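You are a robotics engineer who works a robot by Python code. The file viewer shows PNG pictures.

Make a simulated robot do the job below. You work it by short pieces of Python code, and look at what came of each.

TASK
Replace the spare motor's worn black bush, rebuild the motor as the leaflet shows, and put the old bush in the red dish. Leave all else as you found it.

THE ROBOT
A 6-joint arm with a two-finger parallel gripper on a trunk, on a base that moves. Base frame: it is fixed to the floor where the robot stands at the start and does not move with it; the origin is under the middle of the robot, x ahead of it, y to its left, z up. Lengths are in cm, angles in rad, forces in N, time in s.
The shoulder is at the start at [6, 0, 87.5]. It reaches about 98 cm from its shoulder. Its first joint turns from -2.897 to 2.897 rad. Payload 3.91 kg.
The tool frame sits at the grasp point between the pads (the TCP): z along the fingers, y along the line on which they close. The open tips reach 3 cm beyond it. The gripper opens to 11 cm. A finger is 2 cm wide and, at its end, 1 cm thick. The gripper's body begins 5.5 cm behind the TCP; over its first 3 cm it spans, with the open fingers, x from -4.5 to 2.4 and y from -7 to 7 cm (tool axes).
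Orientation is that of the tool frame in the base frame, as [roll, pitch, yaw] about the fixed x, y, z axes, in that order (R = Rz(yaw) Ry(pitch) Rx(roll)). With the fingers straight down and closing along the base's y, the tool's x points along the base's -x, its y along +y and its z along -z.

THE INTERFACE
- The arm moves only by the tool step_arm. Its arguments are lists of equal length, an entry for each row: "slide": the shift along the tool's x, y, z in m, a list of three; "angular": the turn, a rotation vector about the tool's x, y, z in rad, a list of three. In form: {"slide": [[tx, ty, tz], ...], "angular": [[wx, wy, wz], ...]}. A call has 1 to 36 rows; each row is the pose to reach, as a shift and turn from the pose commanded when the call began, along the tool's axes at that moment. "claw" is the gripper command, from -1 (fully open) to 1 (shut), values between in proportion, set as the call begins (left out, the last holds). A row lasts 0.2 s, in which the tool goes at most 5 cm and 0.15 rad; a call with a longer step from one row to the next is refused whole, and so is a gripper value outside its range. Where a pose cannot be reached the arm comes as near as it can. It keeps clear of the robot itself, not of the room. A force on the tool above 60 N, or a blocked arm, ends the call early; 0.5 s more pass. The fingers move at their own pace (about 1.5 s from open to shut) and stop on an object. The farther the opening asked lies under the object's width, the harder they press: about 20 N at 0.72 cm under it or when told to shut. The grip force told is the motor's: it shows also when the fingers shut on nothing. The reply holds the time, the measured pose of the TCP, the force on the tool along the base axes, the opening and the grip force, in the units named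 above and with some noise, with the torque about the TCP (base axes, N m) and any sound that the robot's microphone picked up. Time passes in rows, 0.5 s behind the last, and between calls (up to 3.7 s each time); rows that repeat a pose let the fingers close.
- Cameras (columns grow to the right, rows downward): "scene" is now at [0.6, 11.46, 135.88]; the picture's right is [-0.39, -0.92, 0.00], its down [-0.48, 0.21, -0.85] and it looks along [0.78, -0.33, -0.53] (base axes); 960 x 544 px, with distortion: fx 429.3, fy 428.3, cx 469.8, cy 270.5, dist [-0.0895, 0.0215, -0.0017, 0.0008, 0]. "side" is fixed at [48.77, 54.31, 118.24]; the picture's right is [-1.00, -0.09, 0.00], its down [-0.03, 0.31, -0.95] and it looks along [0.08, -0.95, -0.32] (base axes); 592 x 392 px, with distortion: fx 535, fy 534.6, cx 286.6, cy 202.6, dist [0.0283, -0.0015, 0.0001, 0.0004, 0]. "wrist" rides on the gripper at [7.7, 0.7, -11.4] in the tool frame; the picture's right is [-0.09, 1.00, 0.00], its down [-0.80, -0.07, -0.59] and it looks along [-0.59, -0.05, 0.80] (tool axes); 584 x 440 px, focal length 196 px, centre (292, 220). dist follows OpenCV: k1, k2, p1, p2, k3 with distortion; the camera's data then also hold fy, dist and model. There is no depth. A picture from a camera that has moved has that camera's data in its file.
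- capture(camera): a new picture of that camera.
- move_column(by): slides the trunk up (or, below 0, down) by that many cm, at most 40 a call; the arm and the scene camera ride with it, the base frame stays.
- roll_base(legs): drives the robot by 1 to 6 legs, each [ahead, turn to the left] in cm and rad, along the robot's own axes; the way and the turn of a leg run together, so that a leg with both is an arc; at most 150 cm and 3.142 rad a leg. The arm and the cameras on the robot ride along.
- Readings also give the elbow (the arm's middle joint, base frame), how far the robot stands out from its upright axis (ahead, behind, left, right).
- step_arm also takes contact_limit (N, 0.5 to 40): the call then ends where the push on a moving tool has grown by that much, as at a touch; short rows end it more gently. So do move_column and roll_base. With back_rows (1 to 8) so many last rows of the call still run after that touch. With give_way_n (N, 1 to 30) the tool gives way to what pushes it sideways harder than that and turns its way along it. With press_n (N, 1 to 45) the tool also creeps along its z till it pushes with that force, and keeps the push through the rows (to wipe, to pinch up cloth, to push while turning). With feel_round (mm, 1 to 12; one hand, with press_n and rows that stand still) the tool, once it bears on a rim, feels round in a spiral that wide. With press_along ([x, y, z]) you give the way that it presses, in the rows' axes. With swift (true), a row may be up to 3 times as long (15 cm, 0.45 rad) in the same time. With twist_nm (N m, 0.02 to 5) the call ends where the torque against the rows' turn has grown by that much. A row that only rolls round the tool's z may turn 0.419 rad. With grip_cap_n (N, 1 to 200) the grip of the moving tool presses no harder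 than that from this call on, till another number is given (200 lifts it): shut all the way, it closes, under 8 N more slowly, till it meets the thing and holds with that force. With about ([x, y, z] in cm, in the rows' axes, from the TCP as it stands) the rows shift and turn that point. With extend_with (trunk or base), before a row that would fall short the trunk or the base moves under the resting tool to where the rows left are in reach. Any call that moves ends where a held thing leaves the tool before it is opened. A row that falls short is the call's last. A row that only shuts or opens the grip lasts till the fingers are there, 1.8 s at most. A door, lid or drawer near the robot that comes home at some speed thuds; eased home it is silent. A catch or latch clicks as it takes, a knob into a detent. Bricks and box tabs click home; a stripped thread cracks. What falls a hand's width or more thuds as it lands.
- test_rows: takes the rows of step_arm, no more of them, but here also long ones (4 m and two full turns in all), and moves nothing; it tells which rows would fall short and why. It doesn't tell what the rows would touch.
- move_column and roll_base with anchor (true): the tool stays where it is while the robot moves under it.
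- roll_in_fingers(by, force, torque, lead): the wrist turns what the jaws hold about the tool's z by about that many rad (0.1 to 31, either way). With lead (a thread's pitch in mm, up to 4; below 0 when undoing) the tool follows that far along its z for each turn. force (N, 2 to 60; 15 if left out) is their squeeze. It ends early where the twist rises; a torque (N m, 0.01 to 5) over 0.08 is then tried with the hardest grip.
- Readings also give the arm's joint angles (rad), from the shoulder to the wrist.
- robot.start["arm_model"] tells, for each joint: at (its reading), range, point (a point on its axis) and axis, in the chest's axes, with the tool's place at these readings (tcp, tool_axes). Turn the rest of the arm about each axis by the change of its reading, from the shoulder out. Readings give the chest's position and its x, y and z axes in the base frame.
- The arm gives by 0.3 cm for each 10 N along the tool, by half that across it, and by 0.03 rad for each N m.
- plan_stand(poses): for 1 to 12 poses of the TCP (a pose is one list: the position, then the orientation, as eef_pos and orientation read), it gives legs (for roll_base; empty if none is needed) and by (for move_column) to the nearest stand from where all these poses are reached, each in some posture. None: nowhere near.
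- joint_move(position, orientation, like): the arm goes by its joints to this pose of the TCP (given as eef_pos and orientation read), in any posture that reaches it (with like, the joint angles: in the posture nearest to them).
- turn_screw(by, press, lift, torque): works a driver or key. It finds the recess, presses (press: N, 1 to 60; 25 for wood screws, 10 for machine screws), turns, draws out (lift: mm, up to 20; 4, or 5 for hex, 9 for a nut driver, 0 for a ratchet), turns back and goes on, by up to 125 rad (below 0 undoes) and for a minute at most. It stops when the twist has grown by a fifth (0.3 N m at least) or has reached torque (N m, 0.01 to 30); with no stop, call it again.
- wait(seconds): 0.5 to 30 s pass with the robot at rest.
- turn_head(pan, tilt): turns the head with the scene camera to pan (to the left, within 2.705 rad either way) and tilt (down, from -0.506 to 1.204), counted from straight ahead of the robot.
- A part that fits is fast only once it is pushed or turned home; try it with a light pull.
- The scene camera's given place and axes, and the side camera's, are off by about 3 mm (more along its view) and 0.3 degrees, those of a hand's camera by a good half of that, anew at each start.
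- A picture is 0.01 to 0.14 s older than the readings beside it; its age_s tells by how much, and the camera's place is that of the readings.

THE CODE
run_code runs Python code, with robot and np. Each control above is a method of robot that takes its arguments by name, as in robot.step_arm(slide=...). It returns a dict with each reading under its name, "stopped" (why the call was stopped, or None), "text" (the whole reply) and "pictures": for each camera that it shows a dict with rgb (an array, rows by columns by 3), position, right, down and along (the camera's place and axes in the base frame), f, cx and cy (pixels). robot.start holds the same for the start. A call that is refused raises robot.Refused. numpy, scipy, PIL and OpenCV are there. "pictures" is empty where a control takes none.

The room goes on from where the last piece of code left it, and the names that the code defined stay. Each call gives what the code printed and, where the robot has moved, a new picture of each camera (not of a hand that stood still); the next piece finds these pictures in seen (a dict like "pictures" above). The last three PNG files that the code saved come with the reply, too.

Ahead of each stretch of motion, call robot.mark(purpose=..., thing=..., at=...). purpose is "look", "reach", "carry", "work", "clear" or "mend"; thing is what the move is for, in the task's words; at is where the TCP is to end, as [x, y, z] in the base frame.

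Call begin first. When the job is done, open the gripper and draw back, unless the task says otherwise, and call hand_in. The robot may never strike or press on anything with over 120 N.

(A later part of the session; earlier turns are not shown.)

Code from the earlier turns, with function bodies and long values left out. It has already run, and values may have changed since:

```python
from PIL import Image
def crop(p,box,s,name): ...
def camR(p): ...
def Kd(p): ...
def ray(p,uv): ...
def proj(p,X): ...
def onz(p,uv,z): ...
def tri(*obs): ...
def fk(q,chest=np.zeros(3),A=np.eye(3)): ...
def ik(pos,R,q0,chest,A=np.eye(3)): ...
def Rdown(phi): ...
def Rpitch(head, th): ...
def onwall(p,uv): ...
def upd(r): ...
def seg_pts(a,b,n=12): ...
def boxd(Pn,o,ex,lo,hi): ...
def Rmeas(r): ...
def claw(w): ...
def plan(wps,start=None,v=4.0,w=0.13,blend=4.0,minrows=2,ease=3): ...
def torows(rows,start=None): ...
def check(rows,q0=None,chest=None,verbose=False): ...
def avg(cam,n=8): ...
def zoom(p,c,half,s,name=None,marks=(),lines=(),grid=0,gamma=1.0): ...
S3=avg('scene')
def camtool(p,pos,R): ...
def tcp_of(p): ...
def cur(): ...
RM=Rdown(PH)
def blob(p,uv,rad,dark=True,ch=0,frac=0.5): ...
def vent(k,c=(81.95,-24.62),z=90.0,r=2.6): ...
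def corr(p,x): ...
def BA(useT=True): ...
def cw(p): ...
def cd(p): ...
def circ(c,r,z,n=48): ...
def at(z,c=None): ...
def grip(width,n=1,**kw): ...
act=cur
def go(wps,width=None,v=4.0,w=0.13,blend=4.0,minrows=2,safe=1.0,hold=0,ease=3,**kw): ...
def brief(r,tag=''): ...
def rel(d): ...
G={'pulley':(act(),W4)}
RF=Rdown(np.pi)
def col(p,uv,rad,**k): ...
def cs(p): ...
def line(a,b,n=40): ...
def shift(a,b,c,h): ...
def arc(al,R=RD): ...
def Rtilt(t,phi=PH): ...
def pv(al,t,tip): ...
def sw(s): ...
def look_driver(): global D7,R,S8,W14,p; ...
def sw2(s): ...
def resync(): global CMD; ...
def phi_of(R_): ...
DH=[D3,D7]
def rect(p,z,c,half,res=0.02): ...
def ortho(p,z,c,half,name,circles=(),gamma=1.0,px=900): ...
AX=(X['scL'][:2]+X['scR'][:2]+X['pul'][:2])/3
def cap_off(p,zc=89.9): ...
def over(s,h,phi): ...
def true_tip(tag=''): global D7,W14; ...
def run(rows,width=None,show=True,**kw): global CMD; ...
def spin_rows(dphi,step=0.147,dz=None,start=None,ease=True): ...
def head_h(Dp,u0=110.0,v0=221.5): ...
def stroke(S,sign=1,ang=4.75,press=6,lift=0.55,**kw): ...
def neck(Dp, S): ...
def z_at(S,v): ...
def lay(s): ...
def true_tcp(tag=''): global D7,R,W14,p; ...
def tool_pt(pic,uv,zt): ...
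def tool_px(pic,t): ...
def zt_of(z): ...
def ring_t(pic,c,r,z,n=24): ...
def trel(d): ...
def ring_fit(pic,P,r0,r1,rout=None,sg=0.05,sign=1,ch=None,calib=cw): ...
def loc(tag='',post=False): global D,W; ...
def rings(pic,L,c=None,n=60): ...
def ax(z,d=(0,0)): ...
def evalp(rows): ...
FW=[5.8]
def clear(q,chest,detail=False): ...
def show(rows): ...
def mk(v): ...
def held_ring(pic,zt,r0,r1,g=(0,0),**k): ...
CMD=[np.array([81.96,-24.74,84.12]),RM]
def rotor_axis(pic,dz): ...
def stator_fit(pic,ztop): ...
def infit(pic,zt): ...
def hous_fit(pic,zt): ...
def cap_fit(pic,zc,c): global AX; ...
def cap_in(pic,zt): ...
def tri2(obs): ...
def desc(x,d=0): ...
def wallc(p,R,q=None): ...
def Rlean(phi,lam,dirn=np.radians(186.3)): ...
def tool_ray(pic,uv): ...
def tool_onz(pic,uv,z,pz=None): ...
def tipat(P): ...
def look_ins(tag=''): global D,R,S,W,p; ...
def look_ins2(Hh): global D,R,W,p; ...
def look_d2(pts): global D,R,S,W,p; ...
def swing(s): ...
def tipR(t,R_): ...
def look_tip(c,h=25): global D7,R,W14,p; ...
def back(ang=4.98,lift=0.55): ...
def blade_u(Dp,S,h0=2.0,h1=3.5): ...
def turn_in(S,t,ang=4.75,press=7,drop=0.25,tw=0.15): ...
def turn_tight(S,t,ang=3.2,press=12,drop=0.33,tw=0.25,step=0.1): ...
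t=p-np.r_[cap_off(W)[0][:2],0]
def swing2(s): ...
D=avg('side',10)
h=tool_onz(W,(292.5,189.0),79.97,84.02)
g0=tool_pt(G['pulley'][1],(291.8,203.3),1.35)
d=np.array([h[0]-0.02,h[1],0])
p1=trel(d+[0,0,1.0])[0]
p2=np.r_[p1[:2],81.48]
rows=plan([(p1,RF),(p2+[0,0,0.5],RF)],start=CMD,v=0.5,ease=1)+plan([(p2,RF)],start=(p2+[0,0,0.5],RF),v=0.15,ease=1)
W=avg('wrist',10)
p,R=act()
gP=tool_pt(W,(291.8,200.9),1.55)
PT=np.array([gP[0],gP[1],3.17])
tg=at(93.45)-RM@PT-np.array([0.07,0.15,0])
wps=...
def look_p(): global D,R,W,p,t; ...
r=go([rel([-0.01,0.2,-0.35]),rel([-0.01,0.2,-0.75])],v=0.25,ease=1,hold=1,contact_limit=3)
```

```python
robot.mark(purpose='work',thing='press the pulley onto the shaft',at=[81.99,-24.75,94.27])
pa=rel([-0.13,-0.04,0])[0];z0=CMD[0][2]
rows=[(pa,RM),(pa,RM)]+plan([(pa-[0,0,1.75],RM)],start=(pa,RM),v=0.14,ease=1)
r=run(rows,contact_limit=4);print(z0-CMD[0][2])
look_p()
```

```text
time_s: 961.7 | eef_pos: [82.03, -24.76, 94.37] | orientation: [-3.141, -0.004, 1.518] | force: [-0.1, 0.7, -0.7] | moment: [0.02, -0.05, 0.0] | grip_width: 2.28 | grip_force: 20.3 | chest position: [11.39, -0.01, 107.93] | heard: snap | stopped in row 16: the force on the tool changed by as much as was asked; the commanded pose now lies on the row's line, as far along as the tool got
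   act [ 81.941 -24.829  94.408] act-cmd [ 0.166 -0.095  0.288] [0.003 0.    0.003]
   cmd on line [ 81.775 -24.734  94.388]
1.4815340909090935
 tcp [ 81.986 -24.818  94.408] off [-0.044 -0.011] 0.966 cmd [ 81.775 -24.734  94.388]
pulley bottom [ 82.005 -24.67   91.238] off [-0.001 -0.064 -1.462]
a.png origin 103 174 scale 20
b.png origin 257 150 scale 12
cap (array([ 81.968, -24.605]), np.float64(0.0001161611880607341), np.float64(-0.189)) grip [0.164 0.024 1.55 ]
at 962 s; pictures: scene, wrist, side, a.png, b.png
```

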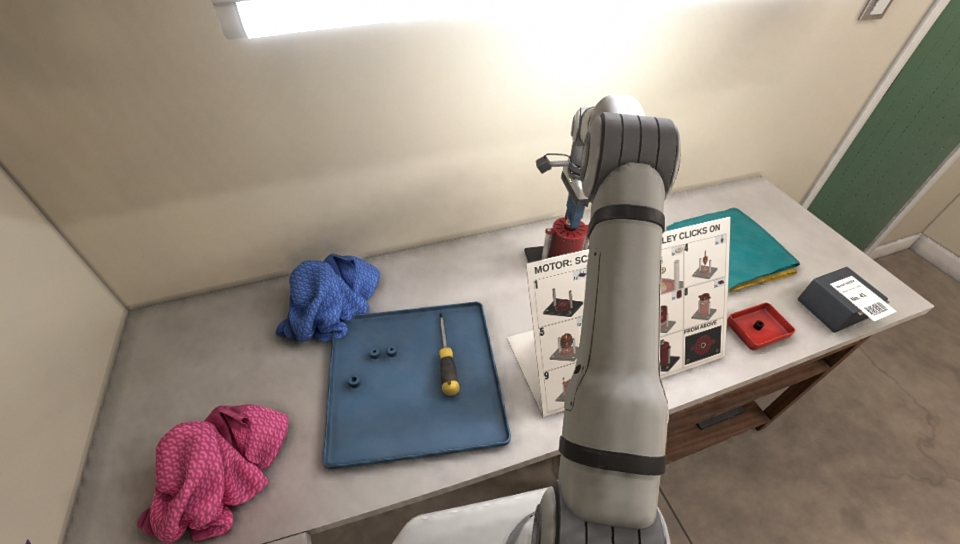

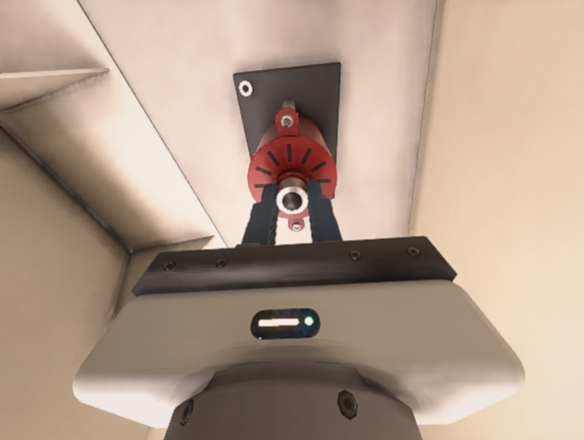

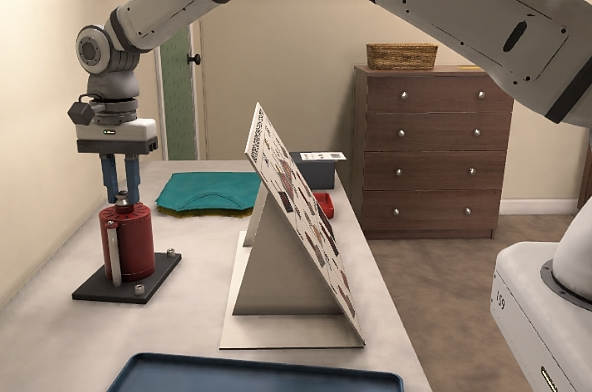

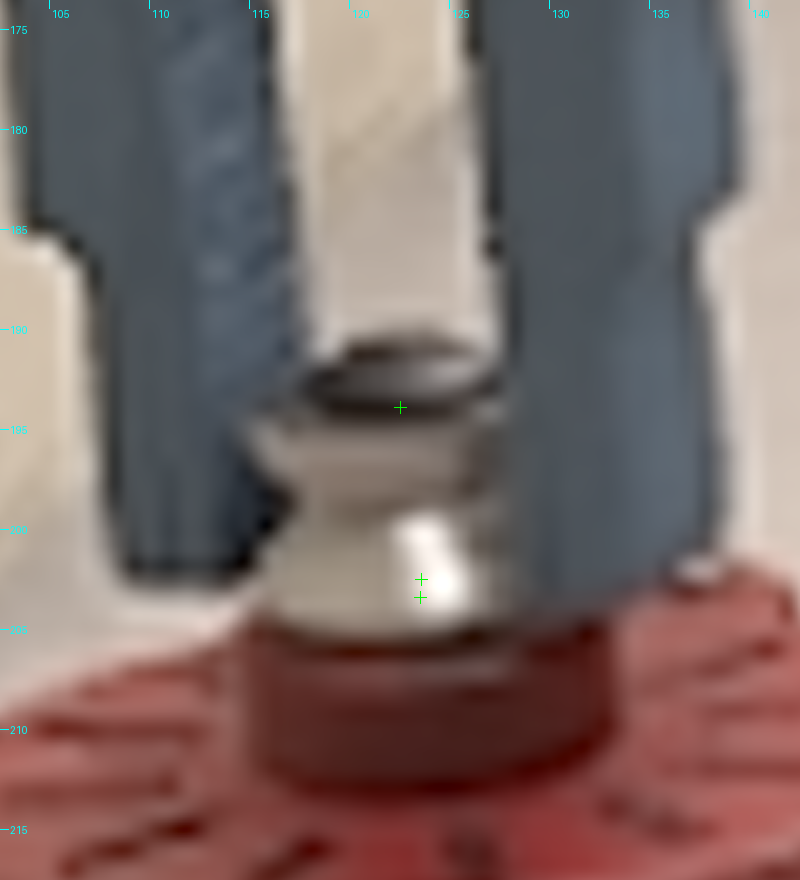

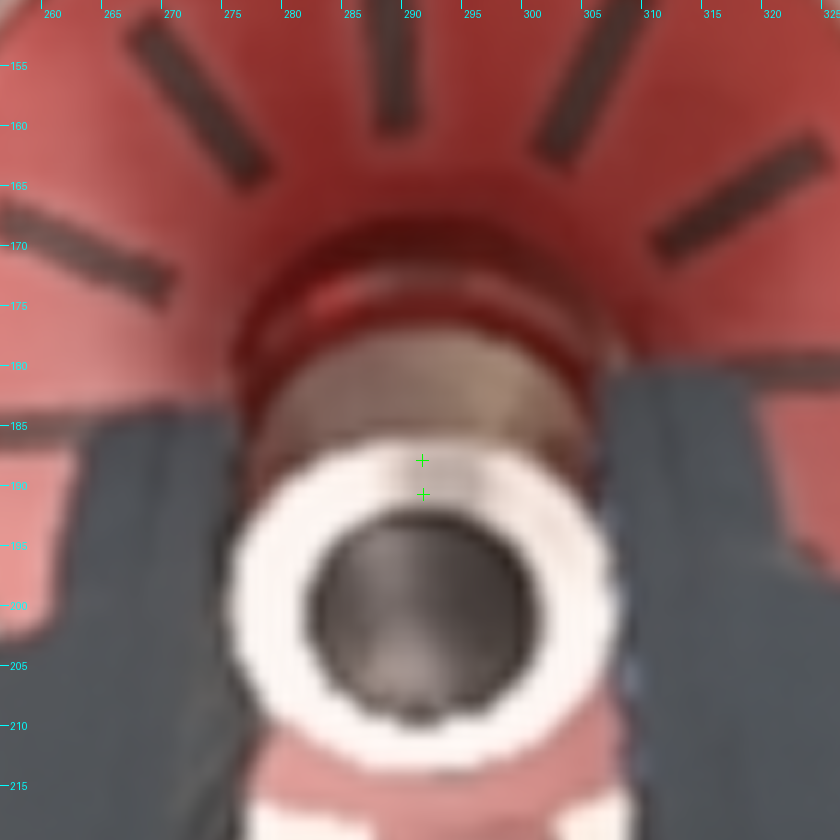

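```python
def pul_v(Dp):
    im=Dp['rgbf'][187:198,120:125].mean(2).mean(1);w=np.clip(im[0]-im,0,None);return im.round(0)
Dq=[D]
r=go([rel([0,0,-0.4])],v=0.08,ease=1,contact_limit=6);Dq.append(avg('side'))
robot.mark(purpose='work',thing='light pull on the pulley',at=[81.99,-24.75,94.5])
z0=CMD[0][2]
r=go([rel([0,0,0.6])],v=0.06,ease=1,contact_limit=3.5);print('rose',CMD[0][2]-z0);Dq.append(avg('side'))
ims=[zoom(x,(123,200),(16,16),16,gamma=0.7) for x in [DH[0]]+Dq]
w_,h_=ims[0].size;M=Image.new('RGB',(2*w_,2*h_))
for i,im in enumerate(ims): M.paste(im,((i%2)*w_,(i//2)*h_))
M.save('a.png')
for x in [DH[0]]+Dq: print(pul_v(x))
```

```text
{'leaflet': 12.1, 'lamp': 9.23, 'shelf': 14.3, 'wall': 8.02, 'err': 0.0, 'dq': 0.0, 'q4max': 1.12, 'q7': (1.26, 1.26), 'n': 6}
 time_s: 963.6 | eef_pos: [81.84, -24.83, 94.37] | orientation: [3.138, -0.004, 1.519] | force: [0.3, 0.1, 1.7] | moment: [-0.03, -0.01, 0.0] | grip_width: 2.28 | grip_force: 19.4 | chest position: [11.37, -0.0, 107.93] | stopped in row 6: the force on the tool changed by as much as was asked; the commanded pose now lies on the row's line, as far along as the tool got
   act [ 81.942 -24.82   94.34 ] act-cmd [ 0.166 -0.085  0.352] [ 0.003 -0.007  0.003]
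   cmd on line [ 81.775 -24.734  94.355]
{'leaflet': 12.06, 'lamp': 9.15, 'shelf': 14.18, 'wall': 8.02, 'err': 0.0, 'dq': 0.0, 'q4max': 1.12, 'q7': (1.26, 1.26), 'n': 11}
 time_s: 965.2 | eef_pos: [81.83, -24.82, 94.37] | orientation: [3.135, -0.003, 1.519] | force: [2.9, -1.6, -1.7] | moment: [-0.04, -0.05, -0.01] | grip_width: 2.28 | grip_force: 20.5 | chest position: [11.41, -0.01, 107.93] | stopped in row 5: the force on the tool changed by as much as was asked; the commanded pose now lies on the row's line, as far along as the tool got
   act [ 81.929 -24.815  94.353] act-cmd [ 0.154 -0.081 -0.602] [ 0.002 -0.008  0.003]
   cmd on line [ 81.775 -24.734  94.361]
rose 0.006176470588229677
[148. 152. 159. 139.  55.  70.  66.  22.  63.  94.  86.]
[151. 153. 159. 121.  44.  57.  49.  15.  56.  93.  85.]
[151. 153. 158. 133.  48.  51.  49.  16.  73.  92.  85.]
[151. 154. 158. 132.  49.  51.  49.  16.  79.  96.  88.]
at 965 s; pictures: scene, wrist, side, a.png
```

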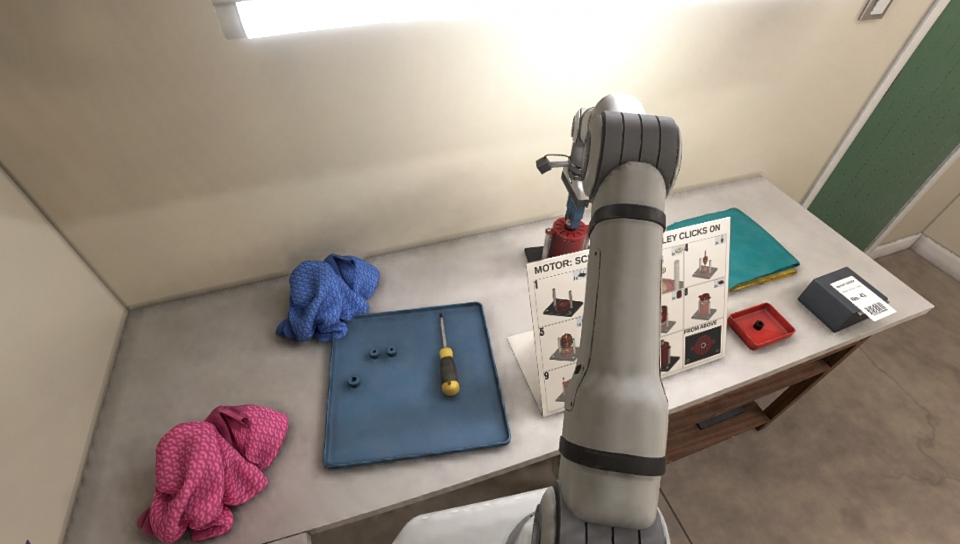

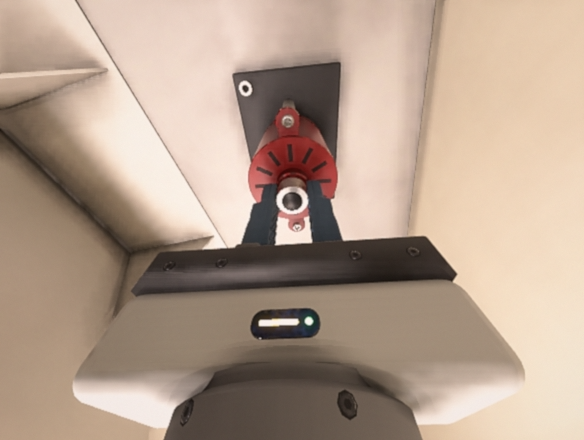

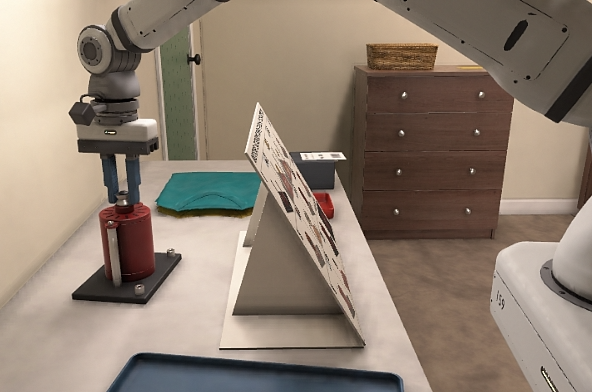

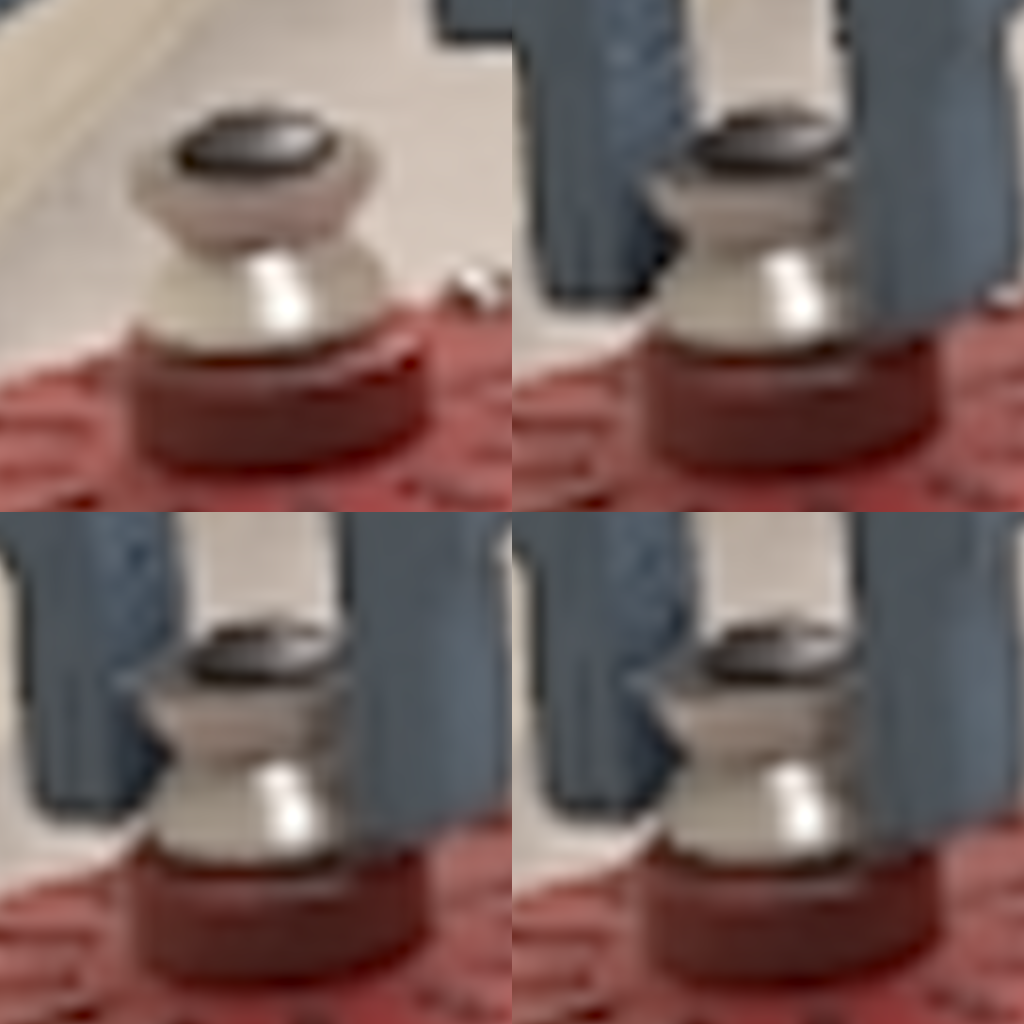

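```python
robot.mark(purpose='clear',thing='rebuilt motor',at=[70,2,101])
r=grip(4.0,n=2)
FW[0]=6.0
wps=[(CMD[0]+[0.1,0,5.0],RM),(np.array([79,-12,101.]),Rdown(1.8)),(np.array([72,0,101.]),Rdown(2.3))]
r=go(wps,v=3.2,blend=2.5,width=11)
W=avg('wrist',10);D=avg('side',12);S=avg('scene',12)
ims=[zoom(x,(126,243),(60,65),5,gamma=0.8) for x in [DH[0],D]]
w_,h_=ims[0].size;M=Image.new('RGB',(2*w_,h_))
for i,im in enumerate(ims): M.paste(im,(i*w_,0))
M.save('a.png')
ims=[zoom(x,(560,340),(420,170),1.3) for x in [S3,S]]
w_,h_=ims[0].size;M=Image.new('RGB',(w_,2*h_))
for i,im in enumerate(ims): M.paste(im,(0,i*h_))
M.save('b.png')
zoom(S,(761,326),(42,32),10,'c.png')
```

```text
time_s: 966.1 | eef_pos: [81.78, -24.75, 94.27] | orientation: [3.135, -0.003, 1.519] | force: [-0.3, -0.3, -0.1] | mean force: [0.61, -0.24, -0.24] | moment: [0.02, -0.02, -0.03] | grip_width: 3.98 | grip_force: 0.0 | chest position: [11.38, -0.01, 107.93]
   at [ 81.814 -24.784  94.454]
{'leaflet': 7.13, 'lamp': 4.63, 'shelf': 10.01, 'wall': 7.97, 'err': 0.0, 'dq': 0.08, 'q4max': 1.71, 'q7': (0.84, 1.26), 'n': 13}
 time_s: 969.1 | eef_pos: [72.13, 0.23, 101.09] | orientation: [-3.141, 0.002, 2.297] | force: [-1.0, -0.1, -0.6] | moment: [0.01, 0.01, 0.01] | grip_width: 10.95 | grip_force: 0.0 | chest position: [11.35, 0.01, 107.93]
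   act [ 72.105   0.06  100.982] act-cmd [ 0.105  0.06  -0.018] [-0.003 -0.001 -0.   ]
c.png origin 719 294 scale 10
at 969 s; pictures: scene, wrist, side, a.png, b.png, c.png
```

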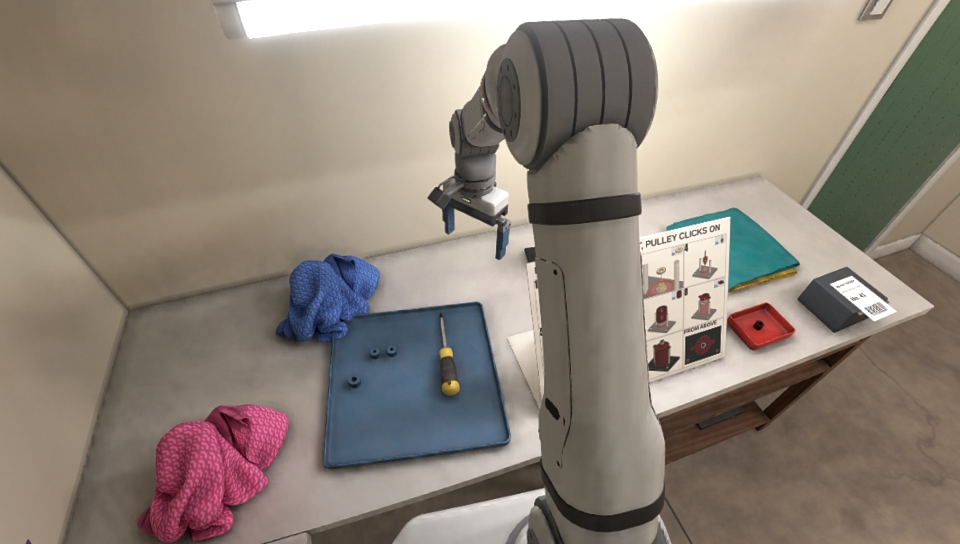

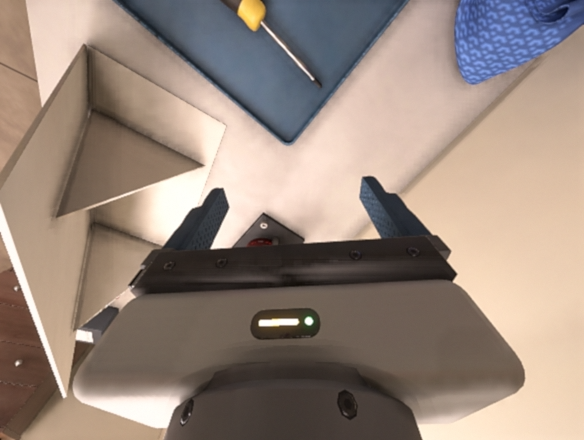

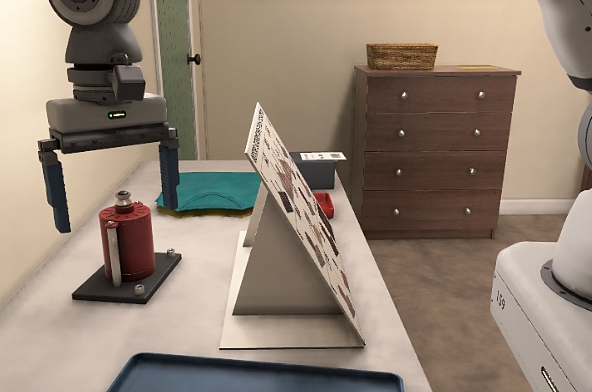

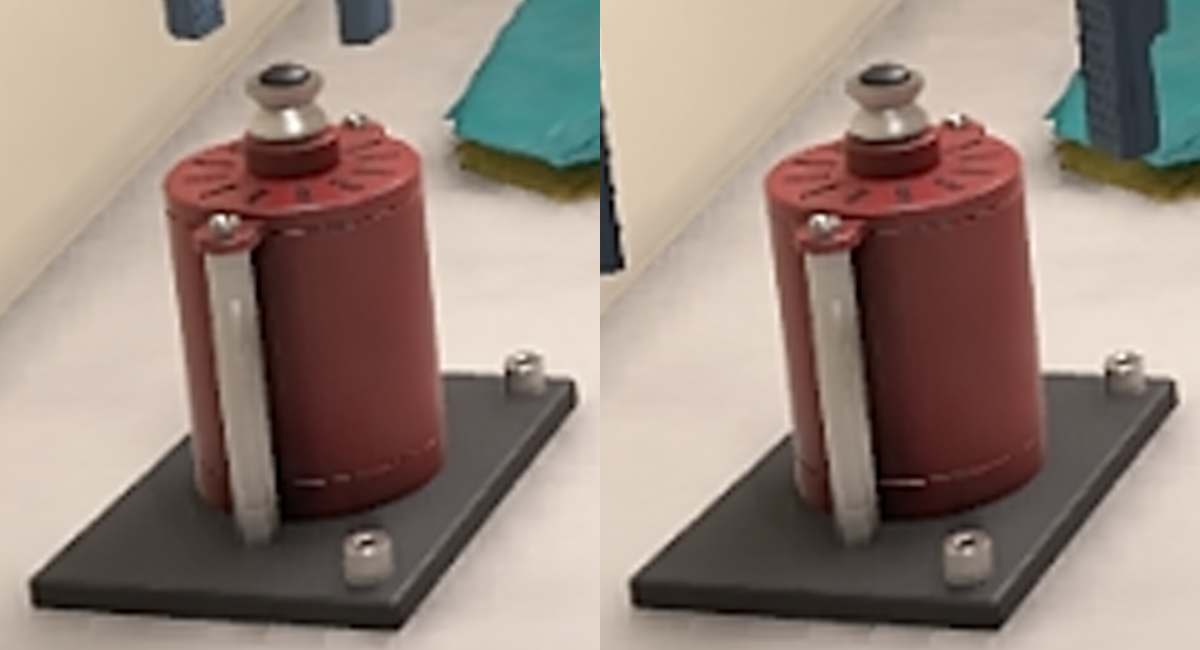

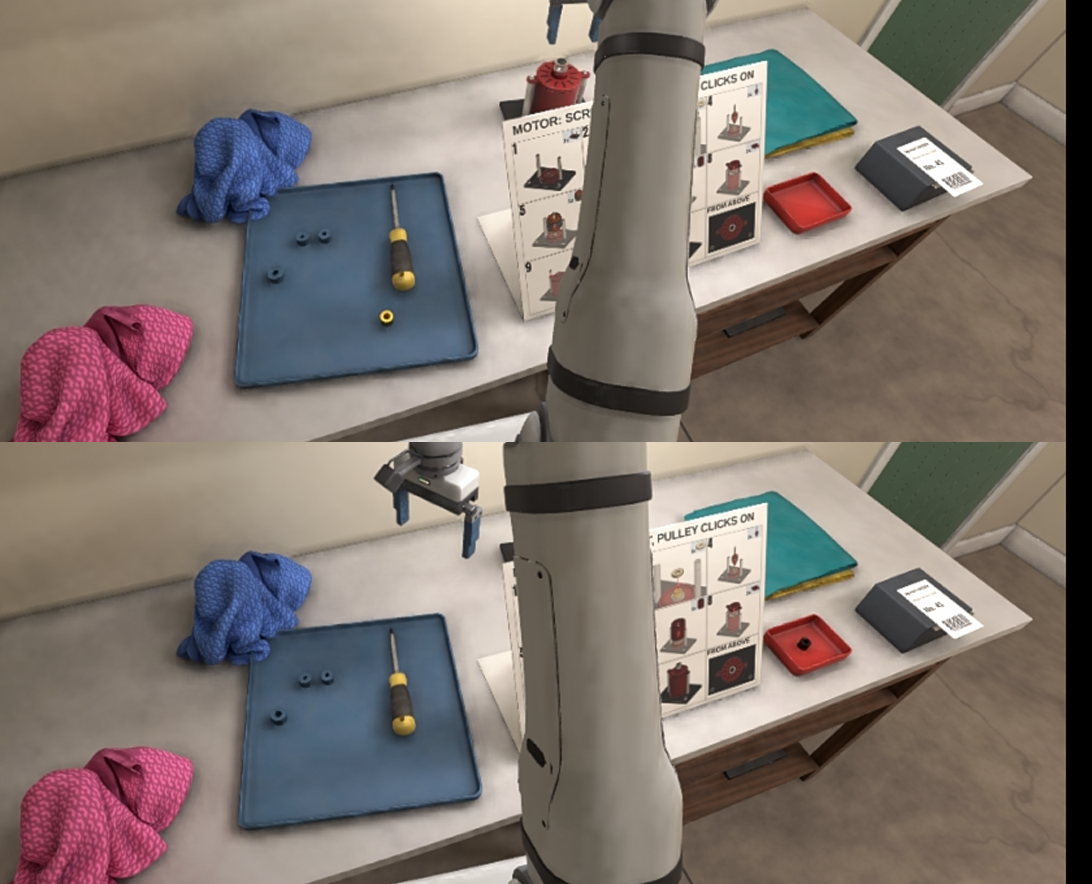

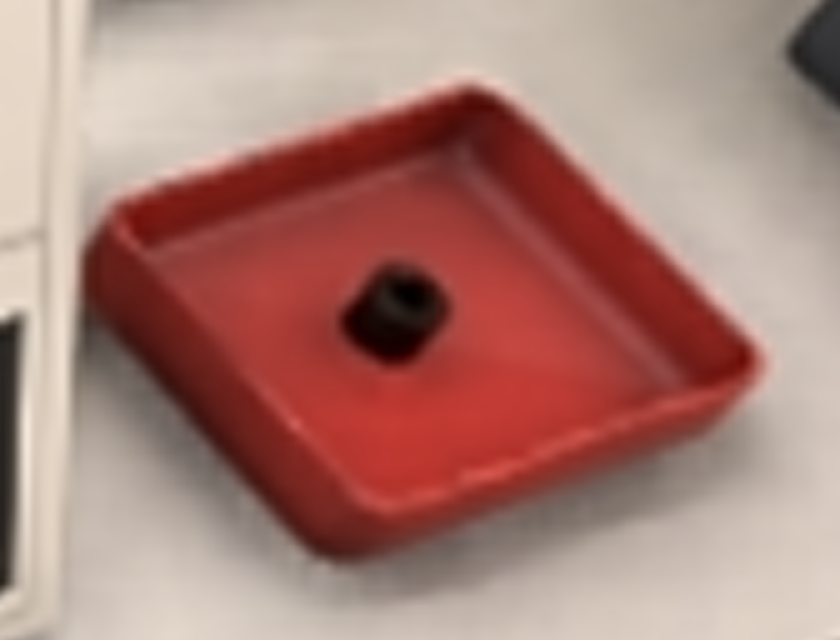

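Request:
hand_in()

```text
Handed in.
```

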